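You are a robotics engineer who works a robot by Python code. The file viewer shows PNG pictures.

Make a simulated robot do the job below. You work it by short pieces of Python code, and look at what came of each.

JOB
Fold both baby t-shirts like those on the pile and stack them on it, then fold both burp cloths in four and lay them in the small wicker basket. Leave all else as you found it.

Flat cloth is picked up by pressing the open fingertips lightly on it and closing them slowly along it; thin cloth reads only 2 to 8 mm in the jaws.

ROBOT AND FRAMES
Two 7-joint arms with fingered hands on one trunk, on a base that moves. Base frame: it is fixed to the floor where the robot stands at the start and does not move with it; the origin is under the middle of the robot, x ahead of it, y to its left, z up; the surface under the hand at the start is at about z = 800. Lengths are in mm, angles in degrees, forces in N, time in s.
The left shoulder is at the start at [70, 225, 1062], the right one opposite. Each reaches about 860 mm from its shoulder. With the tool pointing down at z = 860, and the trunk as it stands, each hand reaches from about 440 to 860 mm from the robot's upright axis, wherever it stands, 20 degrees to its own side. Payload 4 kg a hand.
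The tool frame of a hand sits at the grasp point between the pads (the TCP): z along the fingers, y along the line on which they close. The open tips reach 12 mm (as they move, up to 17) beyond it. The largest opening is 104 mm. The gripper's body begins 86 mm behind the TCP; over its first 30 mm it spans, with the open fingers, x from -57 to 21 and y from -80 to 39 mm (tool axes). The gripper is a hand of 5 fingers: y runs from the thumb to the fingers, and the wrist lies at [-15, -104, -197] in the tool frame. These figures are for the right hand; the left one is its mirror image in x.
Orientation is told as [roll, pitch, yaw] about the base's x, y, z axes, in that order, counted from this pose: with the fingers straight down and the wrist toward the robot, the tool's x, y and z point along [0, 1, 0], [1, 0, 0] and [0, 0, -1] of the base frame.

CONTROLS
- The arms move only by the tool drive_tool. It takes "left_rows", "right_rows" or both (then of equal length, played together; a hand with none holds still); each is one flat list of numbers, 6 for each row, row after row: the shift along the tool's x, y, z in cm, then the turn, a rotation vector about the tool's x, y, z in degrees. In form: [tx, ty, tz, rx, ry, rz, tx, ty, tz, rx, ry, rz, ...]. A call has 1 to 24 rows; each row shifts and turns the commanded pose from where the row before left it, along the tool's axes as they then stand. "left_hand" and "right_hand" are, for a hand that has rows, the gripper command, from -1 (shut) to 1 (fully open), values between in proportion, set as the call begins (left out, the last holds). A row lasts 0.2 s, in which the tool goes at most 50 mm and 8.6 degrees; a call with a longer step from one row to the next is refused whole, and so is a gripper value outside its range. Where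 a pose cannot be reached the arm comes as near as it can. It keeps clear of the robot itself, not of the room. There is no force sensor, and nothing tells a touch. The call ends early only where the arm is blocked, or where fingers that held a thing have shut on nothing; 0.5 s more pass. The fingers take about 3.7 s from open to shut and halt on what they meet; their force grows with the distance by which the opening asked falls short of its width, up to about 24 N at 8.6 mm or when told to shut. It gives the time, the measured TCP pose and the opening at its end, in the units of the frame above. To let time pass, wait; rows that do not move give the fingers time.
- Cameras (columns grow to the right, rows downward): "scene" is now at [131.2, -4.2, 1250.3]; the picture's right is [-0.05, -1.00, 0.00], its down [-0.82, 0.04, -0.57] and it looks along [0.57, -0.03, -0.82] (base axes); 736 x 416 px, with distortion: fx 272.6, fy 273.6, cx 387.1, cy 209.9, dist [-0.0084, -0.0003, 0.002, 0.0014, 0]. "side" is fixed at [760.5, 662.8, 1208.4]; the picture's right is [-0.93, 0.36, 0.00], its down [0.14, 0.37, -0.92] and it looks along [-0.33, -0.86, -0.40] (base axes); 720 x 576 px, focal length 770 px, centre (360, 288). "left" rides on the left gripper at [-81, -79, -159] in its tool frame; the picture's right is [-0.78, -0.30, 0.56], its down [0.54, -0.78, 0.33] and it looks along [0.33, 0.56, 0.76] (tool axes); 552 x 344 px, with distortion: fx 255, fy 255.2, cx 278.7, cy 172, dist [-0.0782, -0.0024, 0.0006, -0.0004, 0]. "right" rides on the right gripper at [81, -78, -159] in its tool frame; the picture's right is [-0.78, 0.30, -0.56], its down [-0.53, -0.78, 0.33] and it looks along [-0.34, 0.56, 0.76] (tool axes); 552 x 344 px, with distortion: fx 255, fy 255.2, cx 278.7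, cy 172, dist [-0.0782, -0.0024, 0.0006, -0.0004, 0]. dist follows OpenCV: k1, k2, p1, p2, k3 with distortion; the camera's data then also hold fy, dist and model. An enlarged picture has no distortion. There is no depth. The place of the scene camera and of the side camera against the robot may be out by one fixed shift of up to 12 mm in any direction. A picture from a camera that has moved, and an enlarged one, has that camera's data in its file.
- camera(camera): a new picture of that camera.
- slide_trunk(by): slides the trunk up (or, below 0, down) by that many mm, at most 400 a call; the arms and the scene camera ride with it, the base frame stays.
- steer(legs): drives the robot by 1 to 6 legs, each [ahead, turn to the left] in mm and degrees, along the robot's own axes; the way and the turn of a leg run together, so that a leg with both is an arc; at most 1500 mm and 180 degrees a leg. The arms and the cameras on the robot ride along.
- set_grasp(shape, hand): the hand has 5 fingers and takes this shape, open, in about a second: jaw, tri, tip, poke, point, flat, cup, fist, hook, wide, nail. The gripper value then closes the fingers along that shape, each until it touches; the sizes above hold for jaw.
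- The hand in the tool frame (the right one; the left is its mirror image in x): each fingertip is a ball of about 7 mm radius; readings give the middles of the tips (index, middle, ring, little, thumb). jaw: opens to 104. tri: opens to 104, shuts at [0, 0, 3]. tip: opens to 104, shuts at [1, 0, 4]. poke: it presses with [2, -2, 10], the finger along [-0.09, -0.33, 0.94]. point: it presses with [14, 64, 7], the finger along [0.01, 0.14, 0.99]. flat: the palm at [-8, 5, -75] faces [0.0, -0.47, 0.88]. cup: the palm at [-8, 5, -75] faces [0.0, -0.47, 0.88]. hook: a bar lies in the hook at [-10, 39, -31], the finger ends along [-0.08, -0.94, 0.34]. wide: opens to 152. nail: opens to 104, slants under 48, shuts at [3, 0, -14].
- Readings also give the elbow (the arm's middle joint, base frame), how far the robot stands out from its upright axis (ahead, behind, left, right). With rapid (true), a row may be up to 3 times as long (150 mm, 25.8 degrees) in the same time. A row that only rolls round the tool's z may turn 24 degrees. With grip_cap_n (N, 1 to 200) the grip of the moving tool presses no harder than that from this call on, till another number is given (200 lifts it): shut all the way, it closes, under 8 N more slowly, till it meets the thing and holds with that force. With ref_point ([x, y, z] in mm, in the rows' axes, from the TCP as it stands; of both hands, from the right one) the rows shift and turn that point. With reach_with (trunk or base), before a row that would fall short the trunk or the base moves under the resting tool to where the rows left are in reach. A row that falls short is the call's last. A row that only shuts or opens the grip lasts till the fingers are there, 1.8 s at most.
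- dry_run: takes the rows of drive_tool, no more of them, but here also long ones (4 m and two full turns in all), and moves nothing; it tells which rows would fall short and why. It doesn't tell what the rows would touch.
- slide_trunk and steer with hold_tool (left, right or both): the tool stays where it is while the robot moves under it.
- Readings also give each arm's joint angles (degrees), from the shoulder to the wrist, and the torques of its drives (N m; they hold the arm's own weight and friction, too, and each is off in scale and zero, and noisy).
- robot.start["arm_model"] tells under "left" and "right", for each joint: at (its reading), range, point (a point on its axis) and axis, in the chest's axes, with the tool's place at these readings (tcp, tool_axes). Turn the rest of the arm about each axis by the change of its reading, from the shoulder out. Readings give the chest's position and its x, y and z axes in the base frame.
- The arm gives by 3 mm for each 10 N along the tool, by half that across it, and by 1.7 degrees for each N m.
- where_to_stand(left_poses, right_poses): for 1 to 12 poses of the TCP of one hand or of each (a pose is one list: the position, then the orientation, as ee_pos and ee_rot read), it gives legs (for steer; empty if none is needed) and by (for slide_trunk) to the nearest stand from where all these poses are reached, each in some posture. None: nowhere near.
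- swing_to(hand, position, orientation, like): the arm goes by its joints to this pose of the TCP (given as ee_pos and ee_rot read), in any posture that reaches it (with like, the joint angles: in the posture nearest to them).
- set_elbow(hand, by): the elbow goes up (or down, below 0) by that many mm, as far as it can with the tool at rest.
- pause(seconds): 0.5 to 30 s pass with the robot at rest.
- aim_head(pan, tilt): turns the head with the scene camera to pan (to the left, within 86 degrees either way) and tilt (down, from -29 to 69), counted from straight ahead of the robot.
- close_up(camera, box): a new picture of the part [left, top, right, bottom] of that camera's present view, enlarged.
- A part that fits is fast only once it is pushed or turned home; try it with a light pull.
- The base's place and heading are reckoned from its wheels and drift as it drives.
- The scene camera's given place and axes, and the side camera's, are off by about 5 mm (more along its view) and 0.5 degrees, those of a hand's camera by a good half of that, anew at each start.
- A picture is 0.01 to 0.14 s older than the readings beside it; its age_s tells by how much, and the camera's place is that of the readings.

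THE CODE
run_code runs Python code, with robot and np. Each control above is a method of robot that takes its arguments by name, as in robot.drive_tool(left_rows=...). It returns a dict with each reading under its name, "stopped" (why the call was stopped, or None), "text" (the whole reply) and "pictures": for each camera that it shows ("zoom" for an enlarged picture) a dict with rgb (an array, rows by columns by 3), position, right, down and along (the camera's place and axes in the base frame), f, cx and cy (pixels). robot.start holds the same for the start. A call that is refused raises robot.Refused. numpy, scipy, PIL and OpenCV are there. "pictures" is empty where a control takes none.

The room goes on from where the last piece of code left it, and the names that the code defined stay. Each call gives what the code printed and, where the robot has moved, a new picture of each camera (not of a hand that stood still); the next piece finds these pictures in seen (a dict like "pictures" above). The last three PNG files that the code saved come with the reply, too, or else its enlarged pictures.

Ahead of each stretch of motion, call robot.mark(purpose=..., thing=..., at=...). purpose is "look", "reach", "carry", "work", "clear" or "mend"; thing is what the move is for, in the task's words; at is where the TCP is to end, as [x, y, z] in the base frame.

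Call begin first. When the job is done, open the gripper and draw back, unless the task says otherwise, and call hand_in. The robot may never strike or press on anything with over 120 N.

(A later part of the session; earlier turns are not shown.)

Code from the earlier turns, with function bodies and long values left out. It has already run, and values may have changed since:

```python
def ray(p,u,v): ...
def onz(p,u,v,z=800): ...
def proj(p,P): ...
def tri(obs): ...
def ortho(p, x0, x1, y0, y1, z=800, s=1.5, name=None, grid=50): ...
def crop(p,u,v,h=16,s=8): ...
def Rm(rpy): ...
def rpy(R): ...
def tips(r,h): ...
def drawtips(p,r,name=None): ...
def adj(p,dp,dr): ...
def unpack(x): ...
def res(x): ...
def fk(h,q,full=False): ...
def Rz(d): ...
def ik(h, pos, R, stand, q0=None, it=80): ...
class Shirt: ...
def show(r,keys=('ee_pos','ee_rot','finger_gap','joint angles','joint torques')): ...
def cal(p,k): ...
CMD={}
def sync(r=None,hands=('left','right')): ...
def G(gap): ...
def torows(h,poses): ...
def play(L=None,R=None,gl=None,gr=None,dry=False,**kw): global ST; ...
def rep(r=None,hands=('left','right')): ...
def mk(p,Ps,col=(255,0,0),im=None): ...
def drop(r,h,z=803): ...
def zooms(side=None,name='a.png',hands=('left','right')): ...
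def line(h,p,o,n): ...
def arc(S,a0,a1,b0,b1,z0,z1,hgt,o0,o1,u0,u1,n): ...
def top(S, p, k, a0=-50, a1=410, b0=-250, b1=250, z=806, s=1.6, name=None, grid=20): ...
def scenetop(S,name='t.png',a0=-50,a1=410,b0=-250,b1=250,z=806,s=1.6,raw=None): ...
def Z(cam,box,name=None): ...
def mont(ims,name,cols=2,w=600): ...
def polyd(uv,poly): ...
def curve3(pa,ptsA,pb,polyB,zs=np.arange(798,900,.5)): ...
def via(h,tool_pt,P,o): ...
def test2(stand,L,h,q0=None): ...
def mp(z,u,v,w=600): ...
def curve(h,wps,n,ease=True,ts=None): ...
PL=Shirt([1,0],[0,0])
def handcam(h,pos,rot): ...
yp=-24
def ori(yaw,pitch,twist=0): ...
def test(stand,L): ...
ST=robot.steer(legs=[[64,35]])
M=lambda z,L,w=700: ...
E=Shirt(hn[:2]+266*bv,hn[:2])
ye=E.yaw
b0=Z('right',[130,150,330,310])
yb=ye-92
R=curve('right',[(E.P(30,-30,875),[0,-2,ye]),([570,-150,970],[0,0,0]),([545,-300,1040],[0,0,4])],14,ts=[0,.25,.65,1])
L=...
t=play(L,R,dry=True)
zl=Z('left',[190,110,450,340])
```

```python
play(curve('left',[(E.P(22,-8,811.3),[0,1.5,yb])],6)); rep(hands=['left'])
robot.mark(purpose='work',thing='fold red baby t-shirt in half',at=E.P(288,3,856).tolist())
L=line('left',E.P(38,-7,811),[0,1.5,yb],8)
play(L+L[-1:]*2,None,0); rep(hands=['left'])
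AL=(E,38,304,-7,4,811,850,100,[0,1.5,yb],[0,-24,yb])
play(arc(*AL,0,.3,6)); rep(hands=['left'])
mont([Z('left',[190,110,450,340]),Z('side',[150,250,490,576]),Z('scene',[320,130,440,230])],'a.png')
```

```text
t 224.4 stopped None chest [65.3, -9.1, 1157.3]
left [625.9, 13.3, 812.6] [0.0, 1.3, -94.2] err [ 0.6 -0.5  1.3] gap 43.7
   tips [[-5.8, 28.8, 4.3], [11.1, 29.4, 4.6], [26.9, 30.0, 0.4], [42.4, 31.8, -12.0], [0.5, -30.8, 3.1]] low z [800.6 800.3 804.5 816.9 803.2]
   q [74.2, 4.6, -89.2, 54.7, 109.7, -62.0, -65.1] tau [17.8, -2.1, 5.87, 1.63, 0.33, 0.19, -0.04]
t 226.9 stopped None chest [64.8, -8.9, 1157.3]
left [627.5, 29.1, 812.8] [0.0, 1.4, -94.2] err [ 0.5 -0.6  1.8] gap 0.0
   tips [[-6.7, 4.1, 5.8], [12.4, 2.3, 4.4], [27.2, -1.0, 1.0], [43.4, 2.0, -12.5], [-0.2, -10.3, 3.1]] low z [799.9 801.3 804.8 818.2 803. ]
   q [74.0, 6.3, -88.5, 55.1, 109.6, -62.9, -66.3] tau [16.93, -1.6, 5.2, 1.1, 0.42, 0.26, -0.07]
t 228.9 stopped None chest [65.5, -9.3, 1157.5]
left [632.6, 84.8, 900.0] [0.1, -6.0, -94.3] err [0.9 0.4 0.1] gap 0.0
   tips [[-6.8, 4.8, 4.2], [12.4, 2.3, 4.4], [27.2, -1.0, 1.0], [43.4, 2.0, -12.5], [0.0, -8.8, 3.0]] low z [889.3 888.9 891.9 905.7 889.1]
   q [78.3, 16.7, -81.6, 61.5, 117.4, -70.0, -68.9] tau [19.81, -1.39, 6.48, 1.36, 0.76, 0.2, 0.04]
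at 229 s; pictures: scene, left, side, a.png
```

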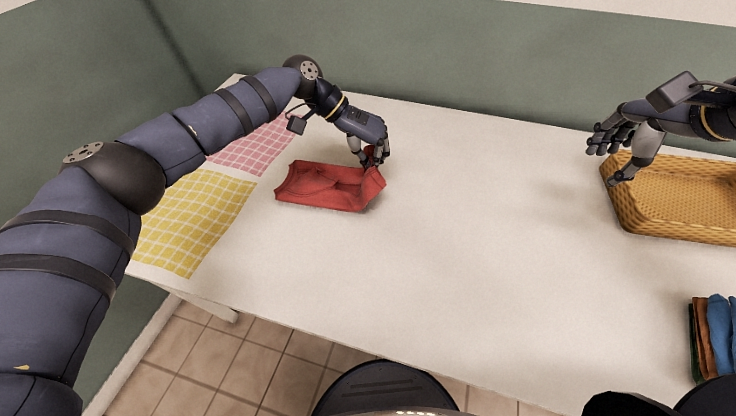

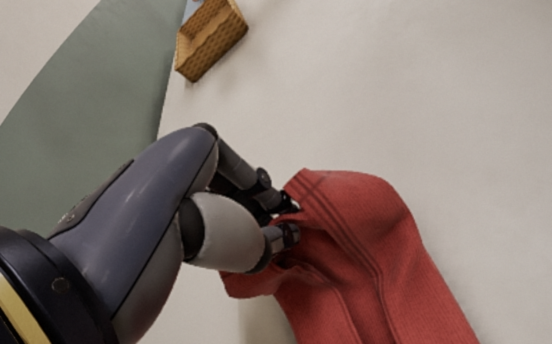

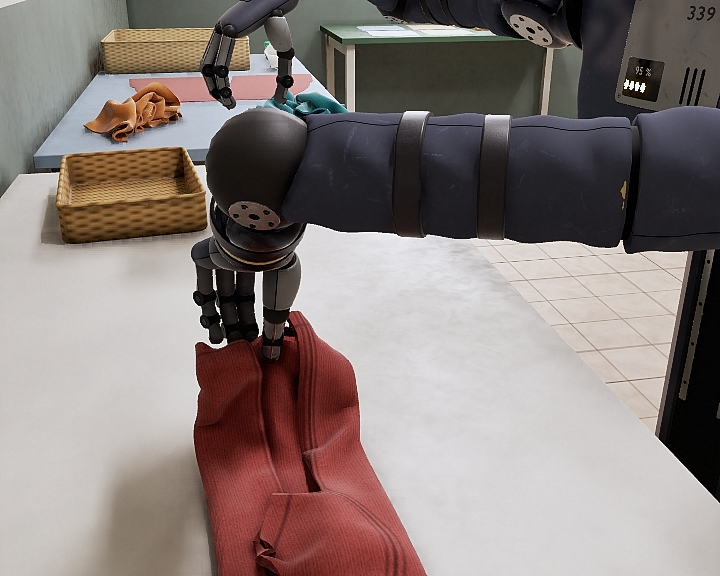

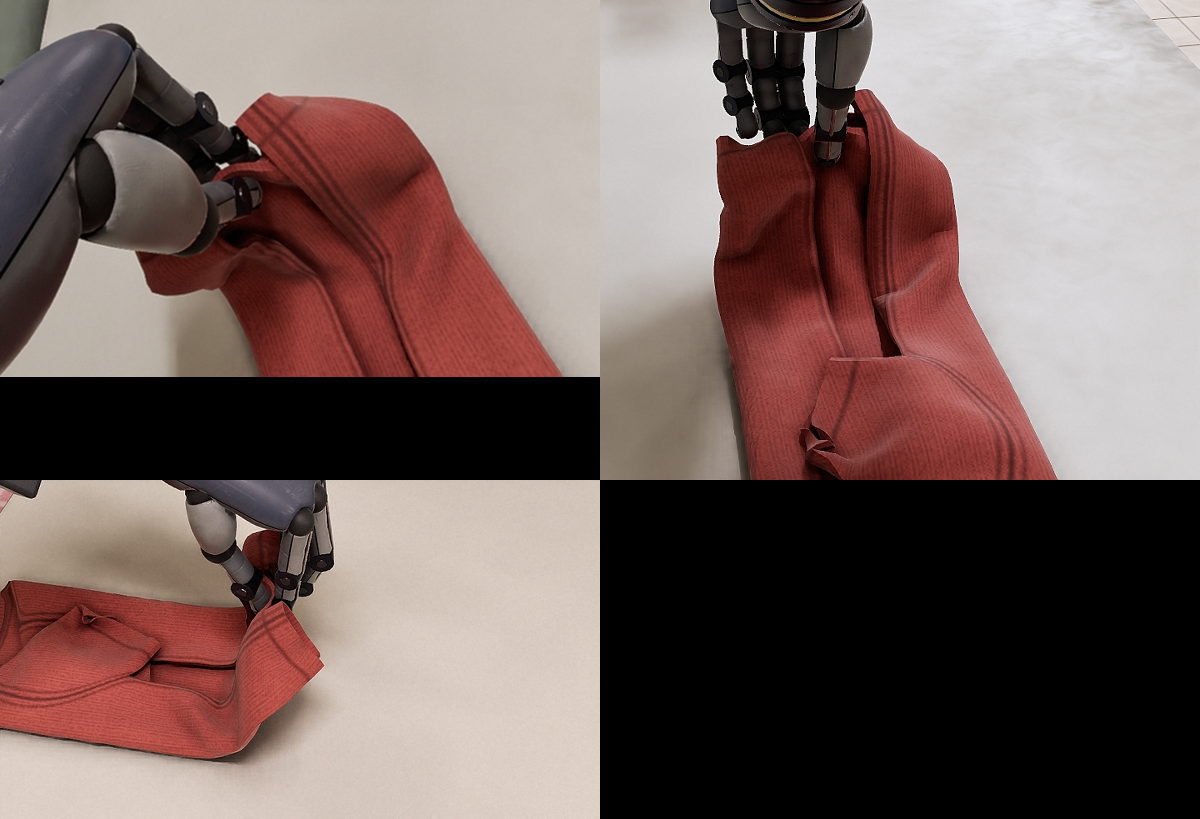

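```python
play(arc(*AL,.3,.83,11)); rep(hands=['left'])
scenetop(E,a0=100,a1=400,b0=-130,b1=140,s=2);
mont([Z('left',[190,60,552,340]),Z('side',[130,300,490,576]),Z('scene',[255,130,375,230])],'a.png')
```

```text
t 231.6 stopped None chest [65.4, -8.9, 1157.9]
left [647.9, 276.3, 897.3] [0.1, -19.6, -94.3] err [-0.1 -0.2 -0.9] gap 0.0
   tips [[-6.8, 4.8, 4.2], [12.4, 2.3, 4.4], [27.2, -1.0, 1.0], [43.4, 2.0, -12.5], [0.0, -8.8, 3.0]] low z [887.9 886.9 889.1 902.8 884.5]
   q [75.6, 21.4, -71.1, 27.2, 127.4, -95.7, -101.0] tau [21.26, -0.03, 3.76, 1.43, 0.93, -0.17, 0.0]
at 233 s; pictures: scene, left, side, t.png, a.png
```

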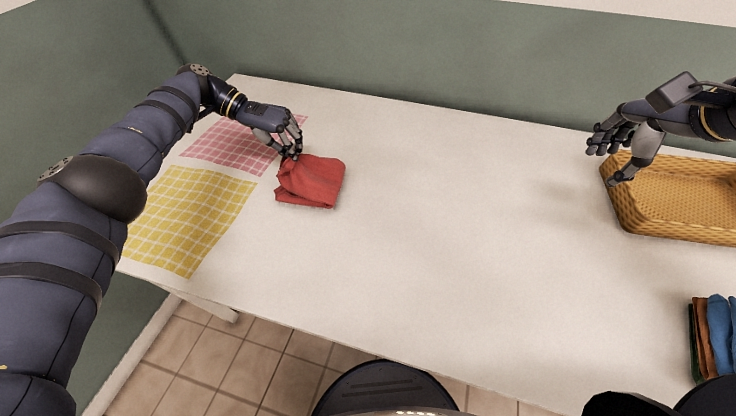

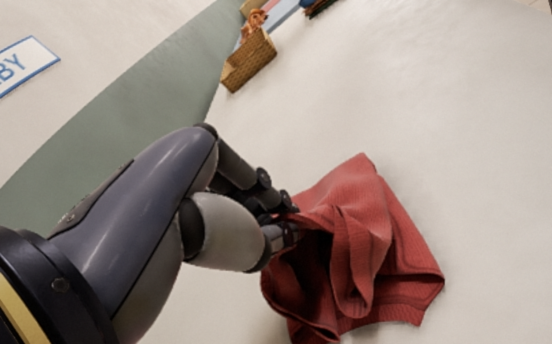

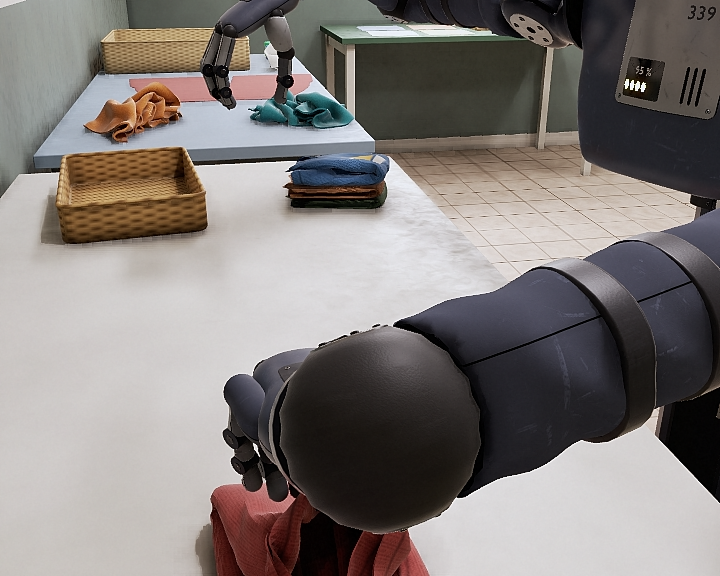

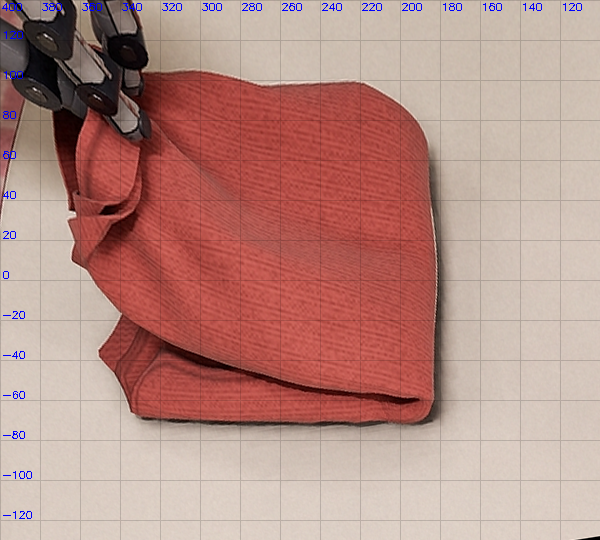

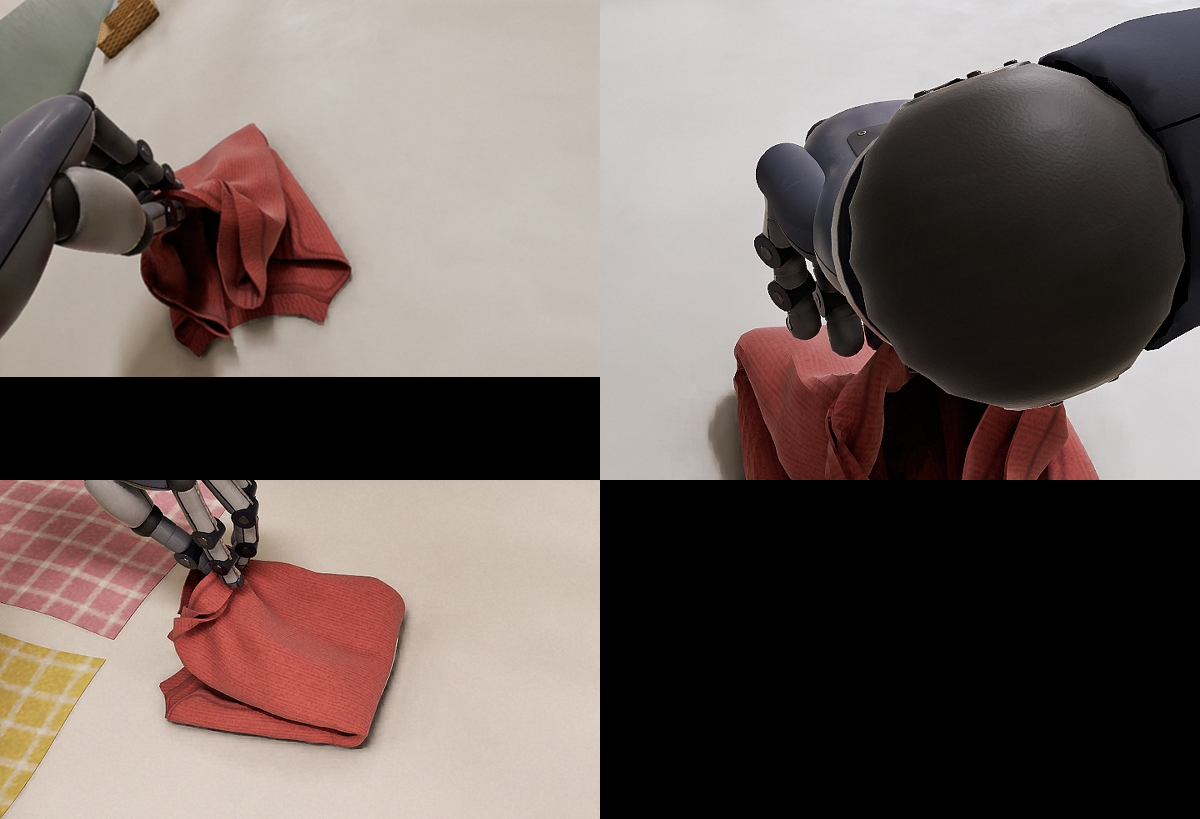

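```python
play(curve('left',[(E.P(299,4,872),[0,-20,yb]),(E.P(304,4,845),[0,-20,yb])],7)); rep(hands=['left'])
m0=[Z('left',[190,60,552,340]),Z('scene',[255,130,375,230])]
robot.mark(purpose='clear',thing='red baby t-shirt',at=E.P(310,4,852).tolist())
L=line('left',E.P(310,4,852),[0,-6,yb],7)
play(L+L[-1:]*2,None,34); rep(hands=['left'])
scenetop(E,a0=100,a1=400,b0=-130,b1=140,s=2);
mont(m0+[Z('left',[190,60,552,340]),Z('scene',[255,130,375,230])],'a.png')
```

```text
t 233.8 stopped None chest [65.3, -8.8, 1157.3]
left [648.5, 287.9, 877.9] [0.1, -20.1, -94.6] err [-1.1 -7.1 32.9] gap 0.0
   tips [[-6.8, 4.8, 4.2], [12.4, 2.3, 4.4], [27.2, -1.0, 1.0], [43.4, 2.0, -12.5], [0.0, -8.8, 3.0]] low z [868.6 867.6 869.7 883.4 865.1]
   q [77.2, 12.6, -70.6, 6.0, 124.8, -102.5, -111.9] tau [21.86, -0.66, 1.59, 1.82, 0.9, -0.39, -0.03]
t 235.9 stopped None chest [65.5, -9.0, 1157.6]
left [649.5, 293.3, 884.5] [-0.1, -6.2, -94.3] err [-0.3 -7.7 32.5] gap 35.0
   tips [[-5.4, 23.7, 4.1], [10.8, 23.4, 4.4], [28.0, 23.6, 0.1], [41.6, 27.3, -11.9], [0.3, -24.4, 2.7]] low z [876.  875.6 879.9 892.2 872.2]
   q [78.7, 24.5, -80.0, 36.6, 122.7, -88.9, -96.2] tau [20.8, 0.44, 4.99, 0.94, 0.95, -0.09, -0.03]
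at 236 s; pictures: scene, left, side, t.png, a.png
```

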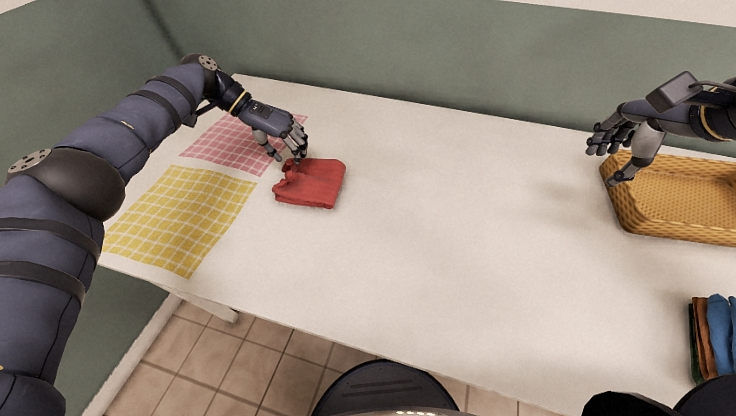

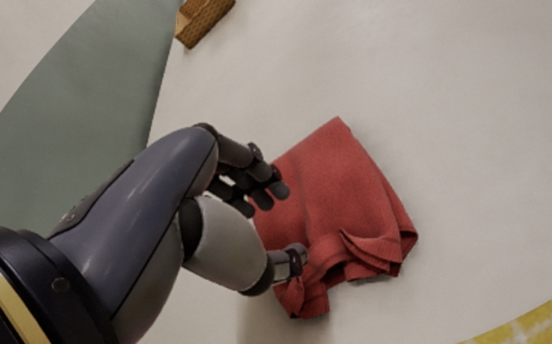

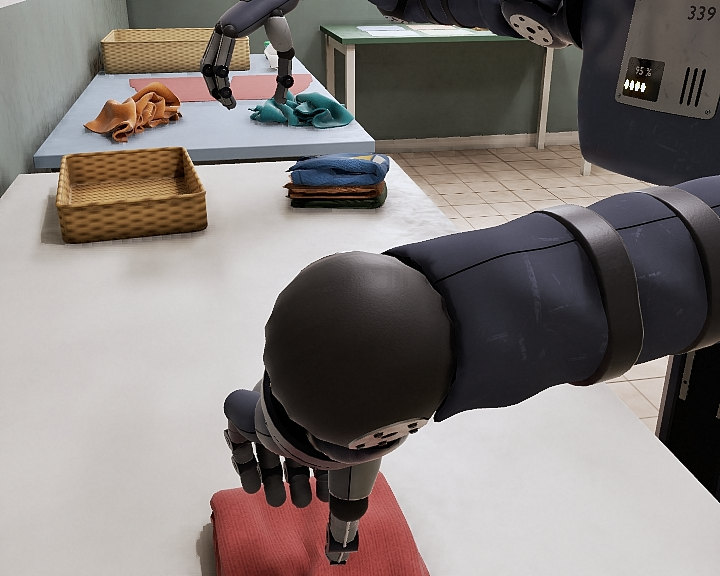

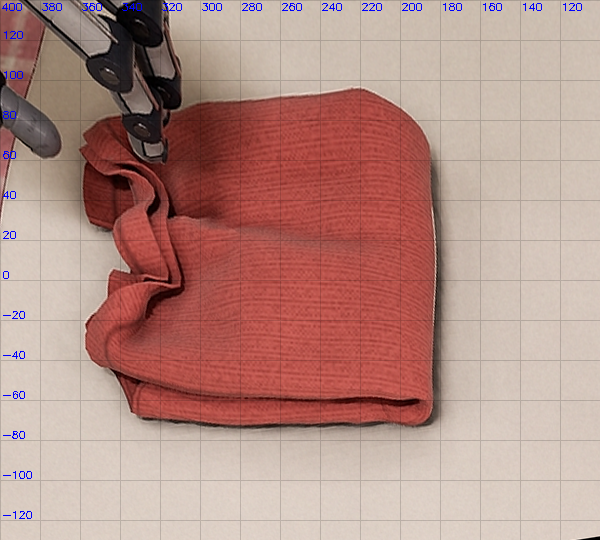

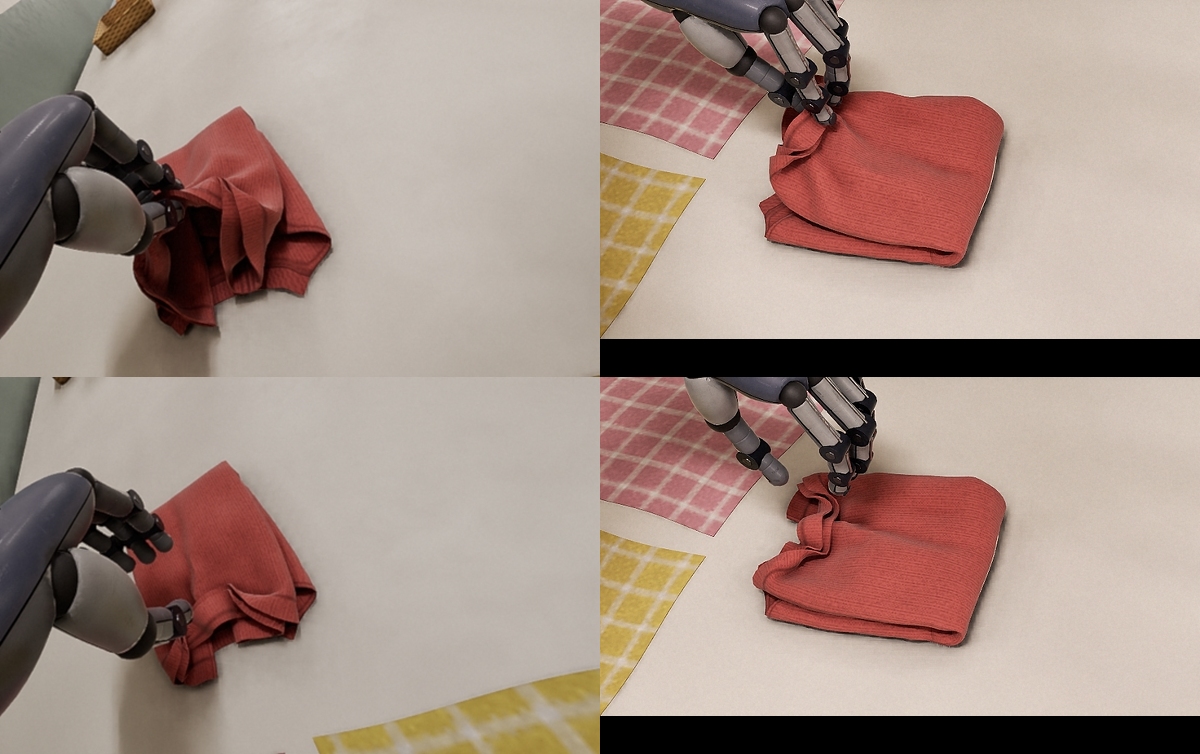

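```python
sync()
_play=play
def play(L=None,R=None,gl=None,gr=None,dry=False,check=True,**kw):
    if dry: return _play(L,R,dry=True)
    if check:
        t=_play(L,R,dry=True)
        if not t.startswith('every'): raise RuntimeError(t)
    r=_play(L,R,gl,gr,**kw)
    for h,v in(('left',L),('right',R)):
        if v and np.linalg.norm(np.array(r[h+'_ee_pos'])-CMD[h][0])>7:
            print('FELL SHORT',h,np.array(r[h+'_ee_pos'])-CMD[h][0]); sync(r,[h]); raise RuntimeError(r['text'])
    return r
b=Z('left',[250,190,430,330]); d=Z('scene',[265,145,335,215]); mont([b,d],'a.png',w=700)
fi=[0,24,4]; o=[0,15,yb]
Lb=curve('left',[via('left',fi,E.P(276,-6,852),[0,10,yb]),via('left',fi,E.P(278,-6,835),o),via('left',fi,E.P(305,-6,829),o),via('left',fi,E.P(335,-5,827),o),via('left',fi,E.P(358,-4,832),o),via('left',fi,E.P(355,-4,875),o)],17,ts=[0,.22,.36,.52,.68,.82,1])
print(play(Lb,dry=True))
```

```text
every row is in reach
left fingertips at the last pose, as now bent (base frame): [[637.0, 347.0, 876.0], [654.0, 346.0, 876.0], [671.0, 343.0, 880.0], [685.0, 336.0, 890.0], [647.0, 394.0, 889.0]]
at 236 s; pictures: scene, side, a.png
```

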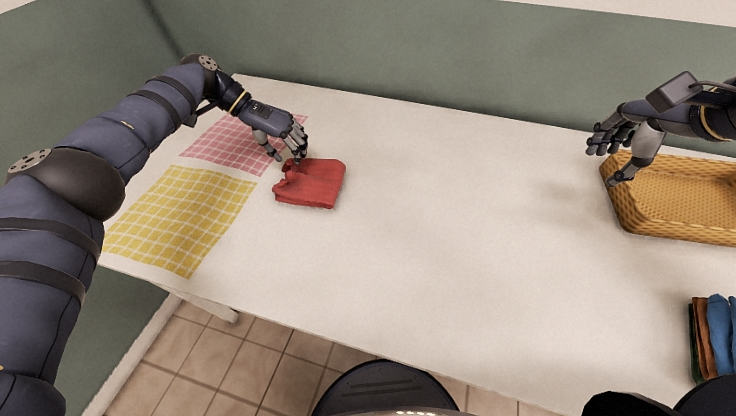

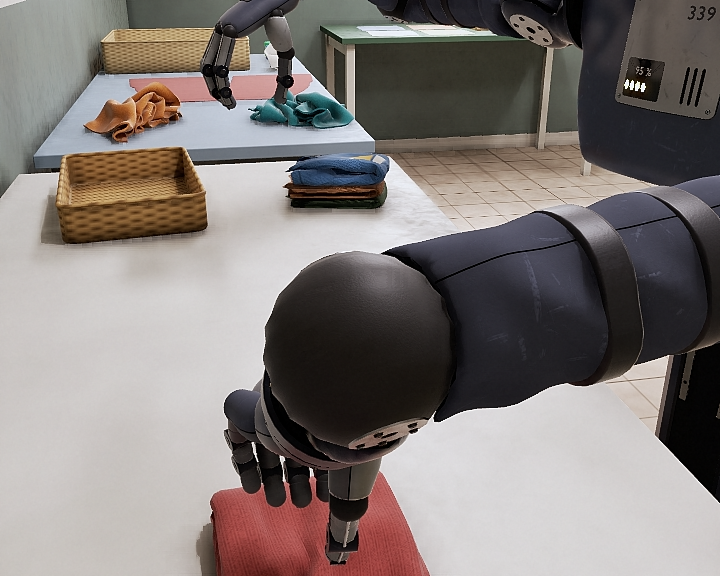

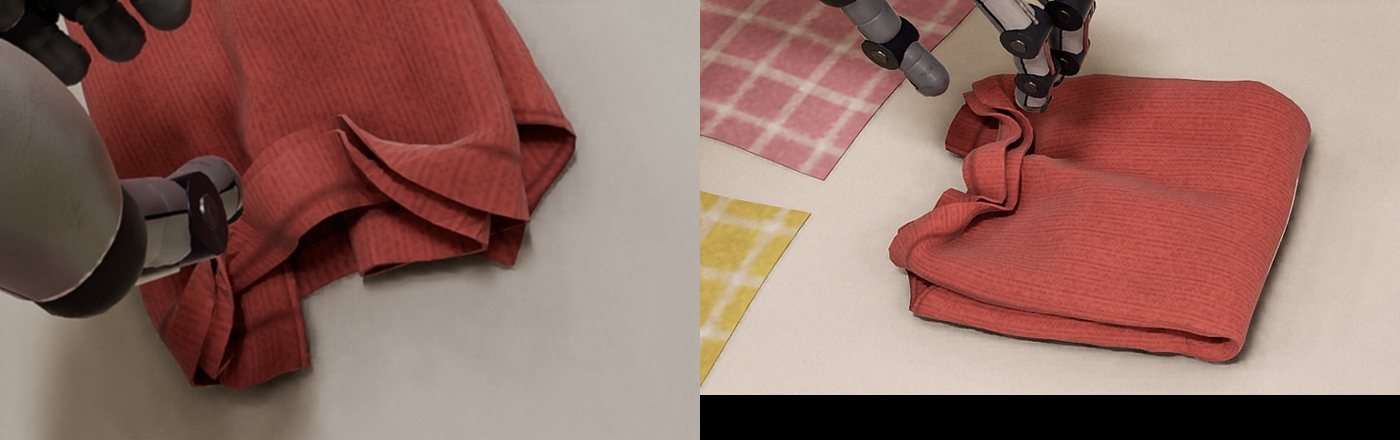

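```python
cb,cd=cal(b,'left'),cal(d,'scene')
for n,p,q in [('curl tip outer',(338,113),(318,205)),('curl tip inner',(338,133),(305,203)),('flap near',(362,277),(247,188)),('flap far',(310,366),(246,151)),('shoulder near',(576,133),(211,314))]:
    P,e=tri([(cb,*mp(b,*p,700)),(cd,*mp(d,*q,700))]);print(n,E.ab(P).round(0),P[2].round(0),e)
```

```text
curl tip outer [300. -14.] 821.0 [1.8, 1.8]
curl tip inner [306. -12.] 820.0 [0.6, 0.6]
flap near [343.   3.] 809.0 [0.1, 0.1]
flap far [357.  31.] 802.0 [0.2, 0.2]
shoulder near [333. -69.] 806.0 [0.6, 0.6]
at 236 s; pictures: none, as the robot has not moved
```

```python
robot.mark(purpose='work',thing='smooth hem of red baby t-shirt flat',at=E.P(375,-6,832).tolist())
Lb=curve('left',[via('left',fi,E.P(284,-8,848),[0,12,yb]),via('left',fi,E.P(288,-8,829),o),via('left',fi,E.P(312,-8,824),o),via('left',fi,E.P(338,-7,822),o),via('left',fi,E.P(356,-6,828),o)],14,ts=[0,.28,.46,.64,.82,1])
play(Lb)
robot.mark(purpose='reach',thing='folded red baby t-shirt',at=E.P(195,-1,845).tolist())
fi=[0,22,4]; o=[0,14,yb]
play(curve('left',[via('left',fi,E.P(345,-5,868),o),via('left',fi,E.P(250,-2,885),o),via('left',fi,E.P(172,-1,850),o)],11,ts=[0,.25,.6,1]),None,30); rep(hands=['left'])
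scenetop(E,a0=100,a1=400,b0=-130,b1=140,s=2);
zl=Z('left',[190,110,450,340])
mont([mk(cal(zl,'left'),drop(ST,'left')),Z('scene',[255,130,375,230]),Z('side',[130,300,490,576])],'a.png')
```

```text
t 241.6 stopped None chest [65.5, -9.2, 1157.9]
left [639.8, 183.5, 859.1] [0.0, 14.2, -94.8] err [-0.7 -0.2 -0.1] gap 30.4
   tips [[-6.3, 21.6, 4.1], [11.4, 22.8, 4.1], [28.2, 22.7, 0.6], [41.8, 24.7, -12.0], [0.4, -23.1, 3.4]] low z [842.8 842.5 845.9 857.7 854.5]
   q [82.0, 19.0, -90.6, 60.1, 106.3, -74.3, -68.6] tau [19.71, -0.36, 6.51, 0.8, 0.37, 0.27, 0.06]
at 242 s; pictures: scene, left, side, t.png, a.png
```

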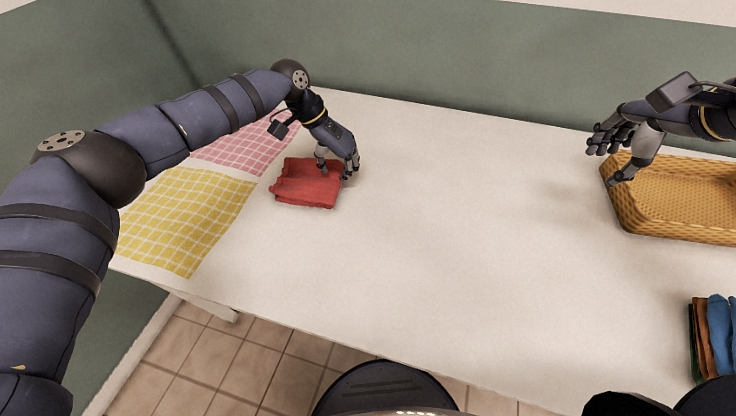

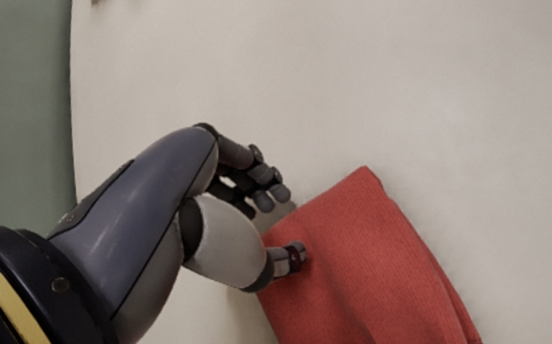

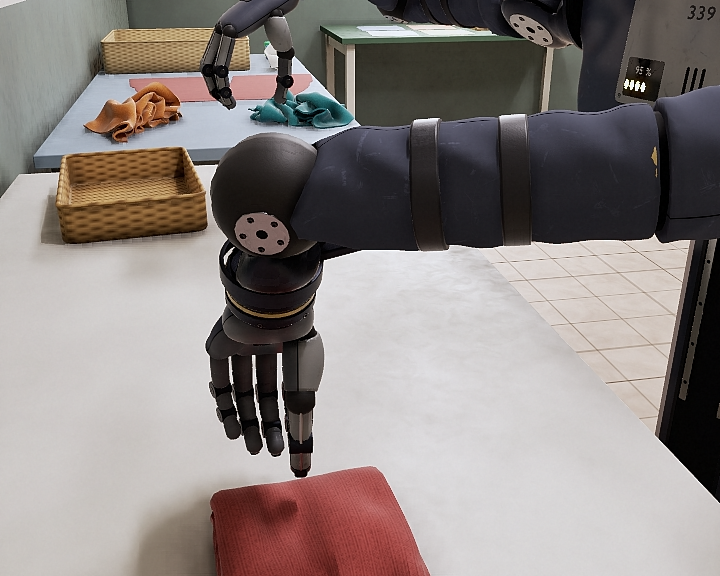

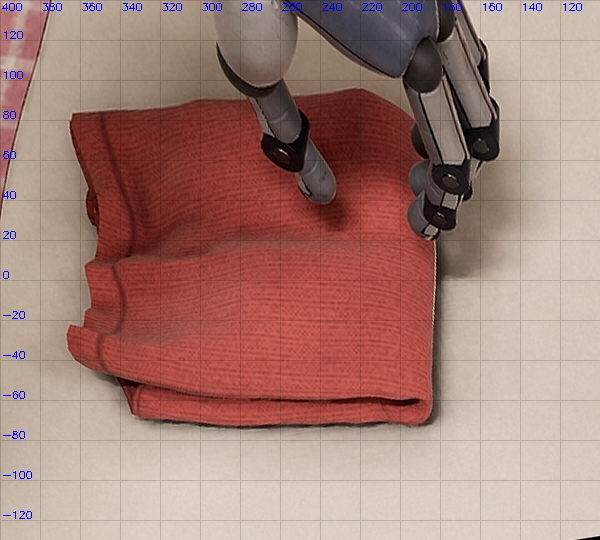

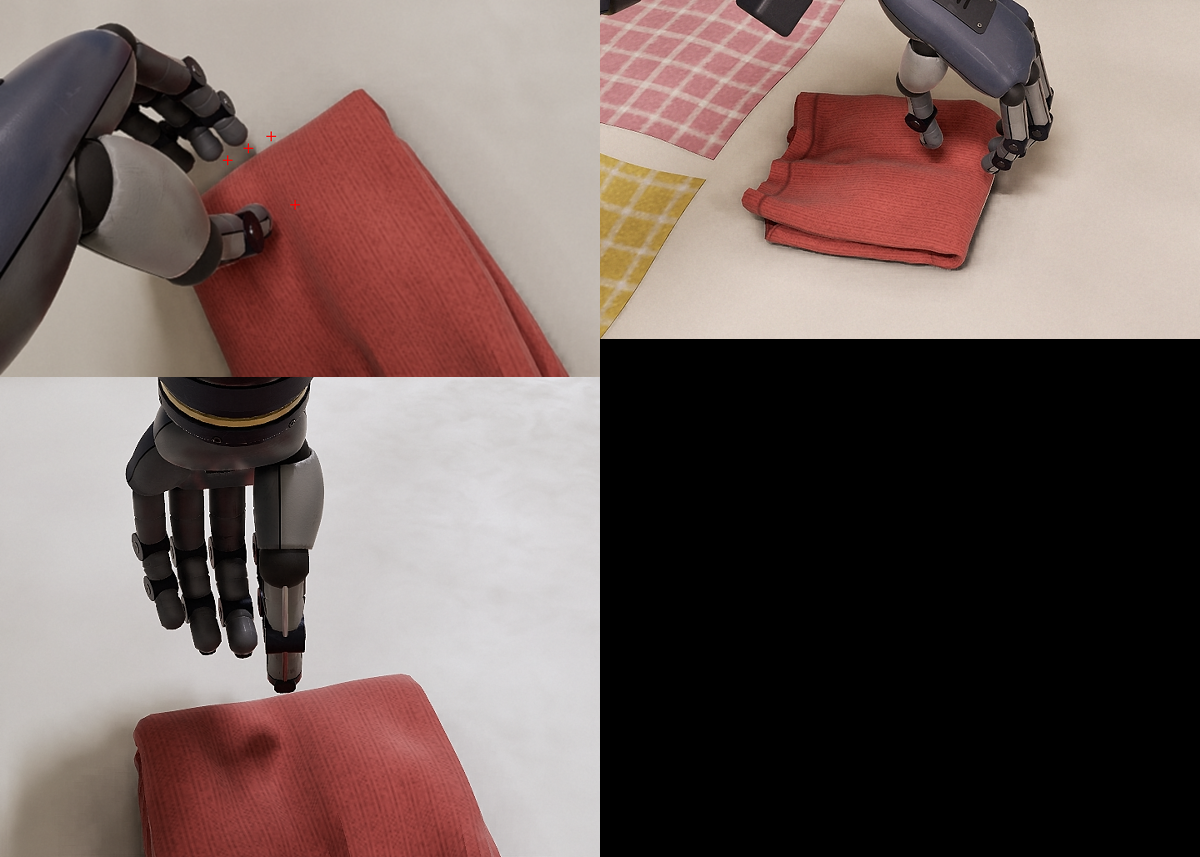

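```python
lay=[(PL.P(0,108,1040),ori(yp,-20)),(PL.P(0,38,1012),ori(yp,-24)),(PL.P(0,-30,973),ori(yp,-28)),(PL.P(0,-79,888),ori(yp,-35)),(PL.P(0,-104,920),ori(yp,-24))]
def testq(stand,h,L,q0):
    q=np.array(q0,float); out=[];mm=99
    for p,o in L:
        q,e,m,el=ik(h,p,Rm(o),stand,q); out.append(f"{'!%d '%e if e>2 else ''}{m.min():.0f}(j{m.argmin()+1})")
    print(stand,' | '.join(out),q.round(0))
q0=[100,20,-95,90,70,-80,70]
for st in [(65,-9,-65,1158),(65,-9,-80,1158),(90,-60,-65,1158),(100,-110,-65,1158),(110,-150,-65,1158),(110,-150,-75,1158),(60,-150,-60,1158),(0,-120,-55,1158),(0,-200,-50,1158),(-40,-40,-65,1158)]: testq(st,'left',lay,q0)
```

```text
(65, -9, -65, 1158) 21(j2) | 16(j6) | 11(j6) | 3(j6) | 5(j2) [  90.  -18. -110.   66.   49. -108.  124.]
(65, -9, -80, 1158) 18(j6) | 13(j6) | 10(j6) | 4(j6) | 10(j6) [ 102.   -3. -124.   84.   68. -105.  141.]
(90, -60, -65, 1158) 19(j6) | 15(j6) | 9(j2) | !2 1(j2) | 2(j2) [  98.  -21. -116.   78.   63. -109.  137.]
(100, -110, -65, 1158) 18(j6) | 15(j6) | 9(j2) | !18 1(j2) | 1(j2) [ 104.  -22. -119.   89.   72. -109.  148.]
(110, -150, -65, 1158) 17(j6) | 15(j6) | 7(j2) | !33 1(j2) | !3 1(j2) [ 105.  -22. -117.   96.   76. -112.  155.]
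(110, -150, -75, 1158) 14(j6) | 14(j6) | 12(j6) | 1(j6) | 6(j2) [ 112.  -17. -124.  103.   87. -106.  164.]
(60, -150, -60, 1158) 19(j6) | 16(j6) | 11(j6) | !7 1(j2) | 3(j2) [ 106.  -20. -119.   99.   72. -108.  152.]
(0, -120, -55, 1158) 23(j6) | 18(j6) | 12(j6) | 1(j6) | 8(j2) [ 101.  -15. -117.   94.   60. -106.  140.]
(0, -200, -50, 1158) 22(j6) | 18(j6) | 12(j6) | 1(j6) | 6(j2) [ 106.  -17. -118.  108.   65. -107.  151.]
(-40, -40, -65, 1158) 28(j6) | 19(j6) | 13(j6) | 6(j6) | 12(j6) [  97.   -2. -117.   86.   52. -103.  131.]
at 242 s; pictures: none, as the robot has not moved
```

```python
play(curve('left',[via('left',fi,E.P(171,-2,809.5),o)],6)); rep(hands=['left'])
robot.mark(purpose='carry',thing='folded red baby t-shirt',at=PL.P(0,-79,888).tolist())
L=line('left',E.P(199,-2,815),[0,10,yb],6)
play(L+L[-1:]*3,None,0,grip_cap_n=13); rep(hands=['left'])
play(curve('left',[(E.P(208,-2,865),[0,2,yb])],6)); rep(hands=['left'])
mont([Z('left',[190,110,480,344]),Z('scene',[255,110,395,230]),Z('side',[130,300,490,576])],'a.png')
```

```text
t 243.1 stopped None chest [65.4, -9.1, 1157.9]
left [639.5, 182.6, 819.2] [0.0, 14.2, -94.8] err [ 0.1 -0.1  0.5] gap 30.4
   tips [[-6.3, 21.6, 4.1], [11.4, 22.8, 4.1], [28.2, 22.7, 0.6], [41.8, 24.7, -12.0], [0.4, -23.1, 3.4]] low z [802.9 802.6 806.  817.8 814.6]
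   q [78.0, 17.7, -90.6, 57.2, 104.4, -71.7, -71.0] tau [19.55, -0.88, 6.19, 0.81, 0.44, 0.28, 0.02]
t 245.1 stopped None chest [64.9, -9.4, 1157.9]
left [638.0, 189.6, 817.0] [0.0, 10.1, -94.7] err [-1.  -0.8  2. ] gap 0.0
   tips [[-6.1, 4.3, 4.2], [11.1, 5.1, 5.0], [27.9, 1.6, 0.6], [43.3, 2.2, -11.6], [0.2, -9.5, 3.8]] low z [805.1 804.2 809.1 821.  807.9]
   q [76.3, 19.5, -88.1, 56.2, 107.0, -72.0, -74.8] tau [18.17, 0.24, 4.99, 0.45, 0.07, 0.09, -0.07]
t 246.8 stopped None chest [65.5, -8.9, 1158.1]
left [638.7, 199.6, 864.8] [0.1, 2.2, -94.7] err [-0.7  0.3 -0.2] gap 0.0
   tips [[-6.4, 5.8, 4.8], [10.3, 5.6, 4.8], [27.6, 0.0, 1.2], [43.3, 2.2, -11.6], [-1.1, -8.6, 4.5]] low z [852.8 852.8 856.6 869.4 853.6]
   q [78.0, 23.3, -83.7, 56.8, 114.0, -76.0, -78.2] tau [20.52, -0.49, 6.52, 1.25, 0.7, 0.1, 0.04]
at 247 s; pictures: scene, left, side, a.png
```

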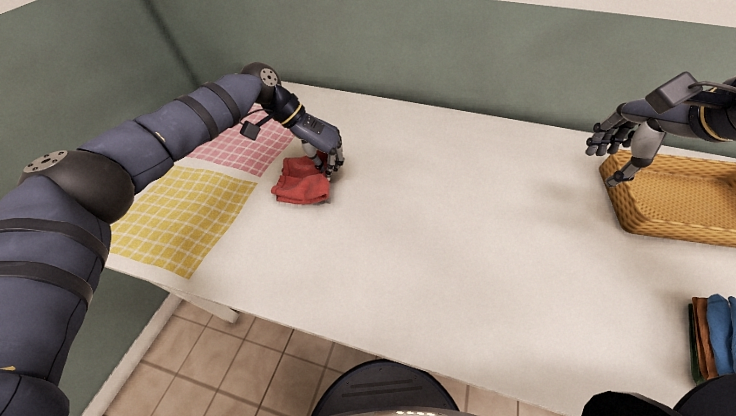

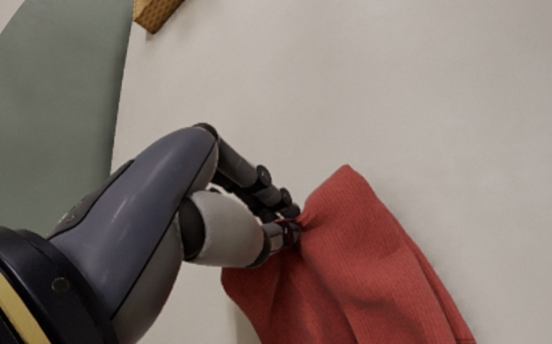

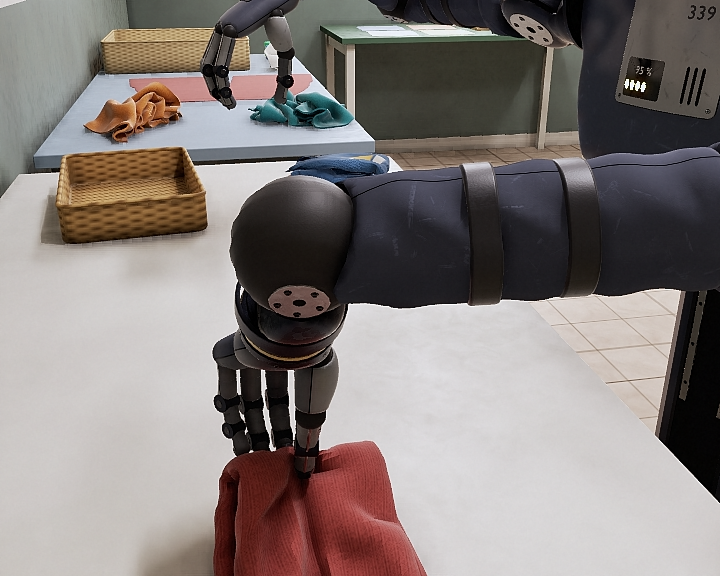

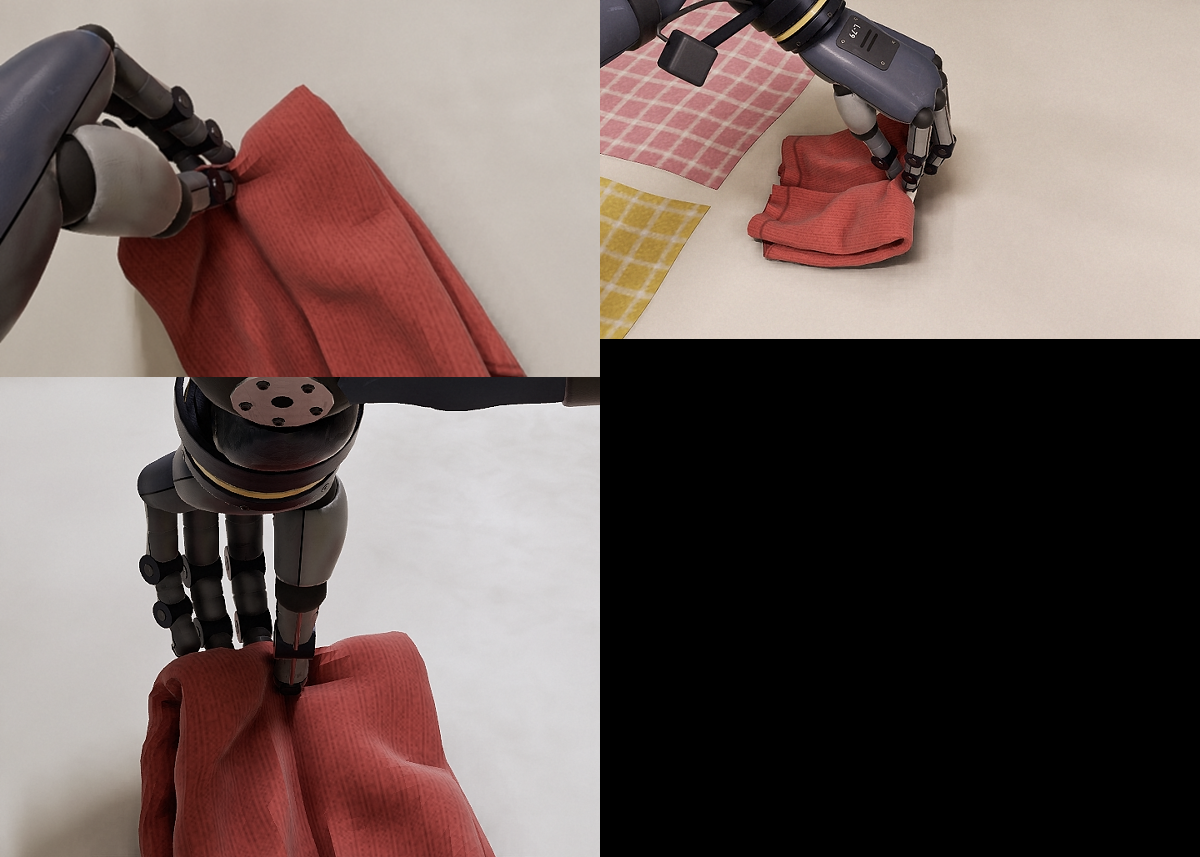

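```python
L=curve('left',[(E.P(240,-2,940),[0,2,yb+2]),(E.P(275,-2,1010),[0,0,yb+14]),([640,310,1070],[0,-4,-35]),([625,350,1085],[0,-8,15])],26,ts=[0,.2,.4,.7,1])
print(len(L)); play(L); rep(hands=['left'])
mont([Z('left',[150,100,520,344]),Z('scene',[130,0,360,230]),Z('side',[150,0,650,576])],'a.png')
```

```text
29
t 253.8 stopped None chest [65.3, -8.8, 1157.0]
left [624.4, 350.7, 1085.4] [0.2, -8.5, 14.8] err [-0.6  0.7  0.4] gap 0.0
   tips [[-6.4, 5.8, 4.8], [11.0, 7.0, 5.0], [27.6, 0.0, 1.2], [43.3, 2.2, -11.6], [3.3, -6.9, 4.0]] low z [1074.5 1074.5 1077.3 1090.3 1073.4]
   q [107.9, 52.9, -94.3, 103.1, 65.0, -71.3, 58.4] tau [15.09, -2.63, 7.58, -1.11, -0.87, 0.57, 0.04]
at 255 s; pictures: scene, left, side, a.png
```

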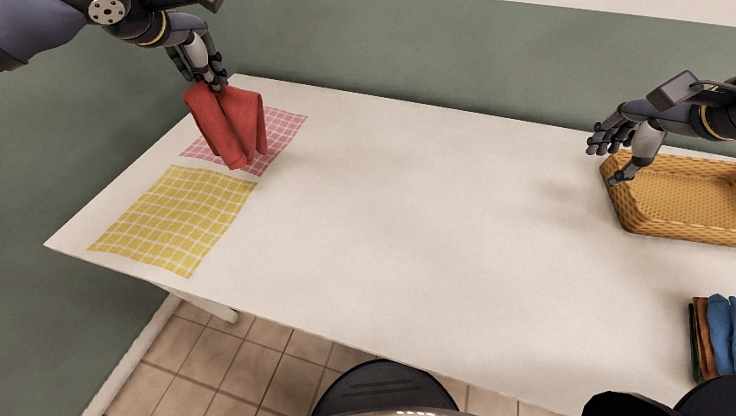

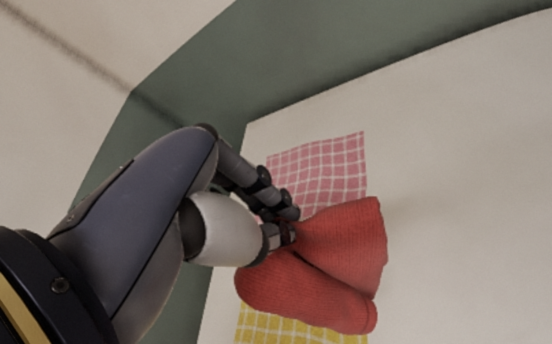

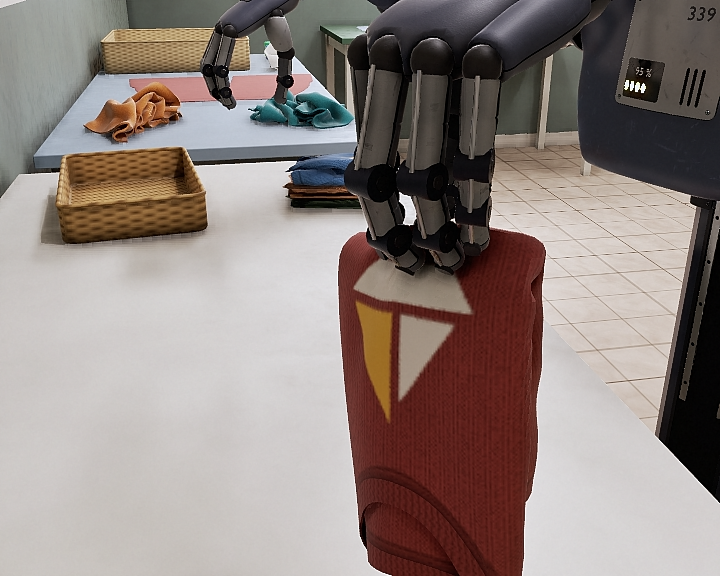

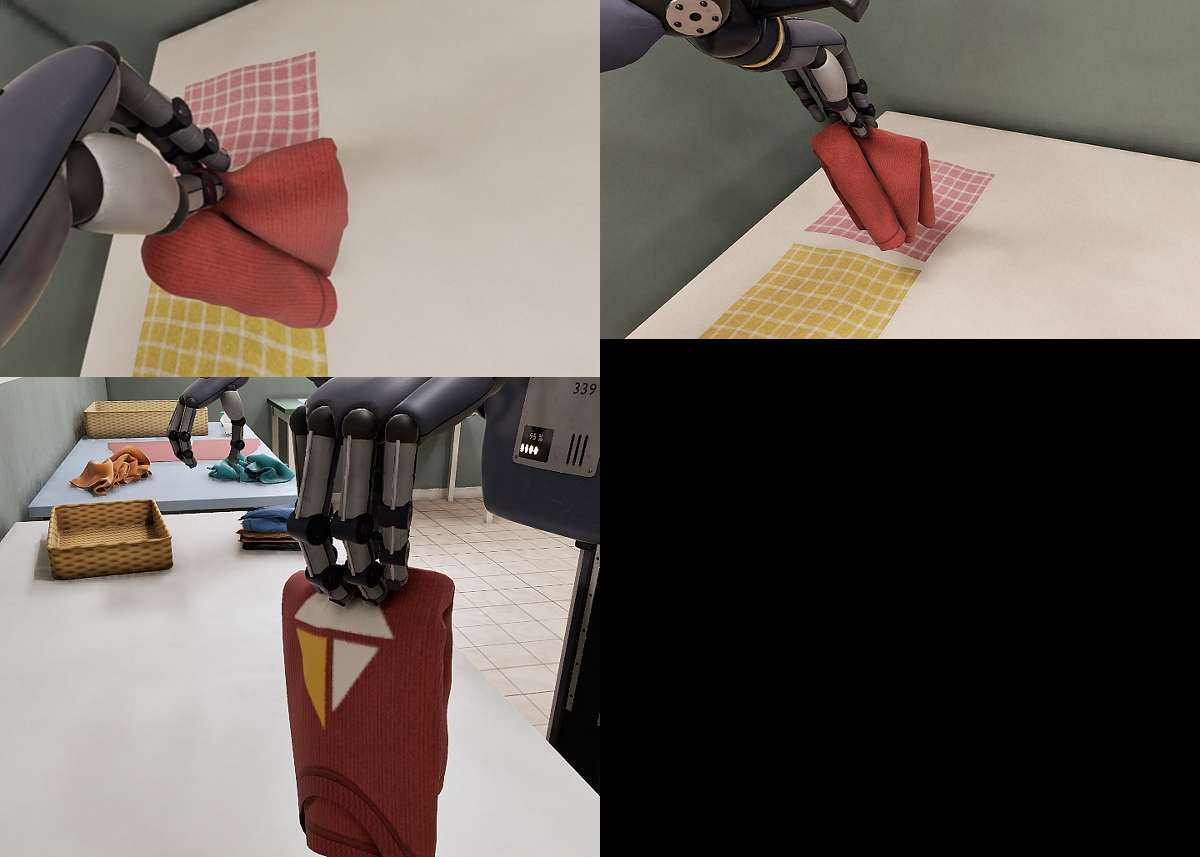

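```python
ST=robot.steer(legs=[[0,-88]]); sync(); rep(); print(ST['robot x, y, heading'])
d=Z('scene',[130,0,440,260]); b=Z('left',[150,60,552,344]); mont([d,b,Z('side',[150,0,450,240])],'a.png')
```

```text
t 259.4 stopped None chest [65.4, -9.0, 1157.0]
left [431.5, -563.8, 1085.6] [0.2, -8.4, -74.5] err [0. 0. 0.] gap 0.0
   tips [[-6.4, 5.8, 4.8], [11.0, 7.0, 5.0], [27.6, 0.0, 1.2], [43.3, 2.2, -11.6], [1.3, -6.7, 4.1]] low z [1074.7 1074.7 1077.5 1090.5 1073.6]
   q [107.8, 52.8, -94.1, 103.0, 65.0, -71.4, 58.3] tau [15.02, -2.49, 7.52, -1.03, -0.81, 0.54, 0.01]
right [-219.1, -491.7, 1040.1] [0.1, 0.0, -85.4] err [0. 0. 0.] gap 49.8
   tips [[5.5, 31.2, 4.1], [-10.9, 32.4, 3.6], [-26.9, 32.3, 0.3], [-43.0, 34.8, -12.3], [-0.6, -33.0, 3.0]] low z [1029.  1029.5 1032.8 1045.3 1030.1]
   q [128.9, 94.4, -109.4, 132.4, -105.4, 80.1, -134.1] tau [5.7, -7.92, 6.55, -0.64, -0.78, -0.57, 0.0]
[65.2, -6.9, -78.2]
at 261 s; pictures: scene, right, left, side, a.png
```

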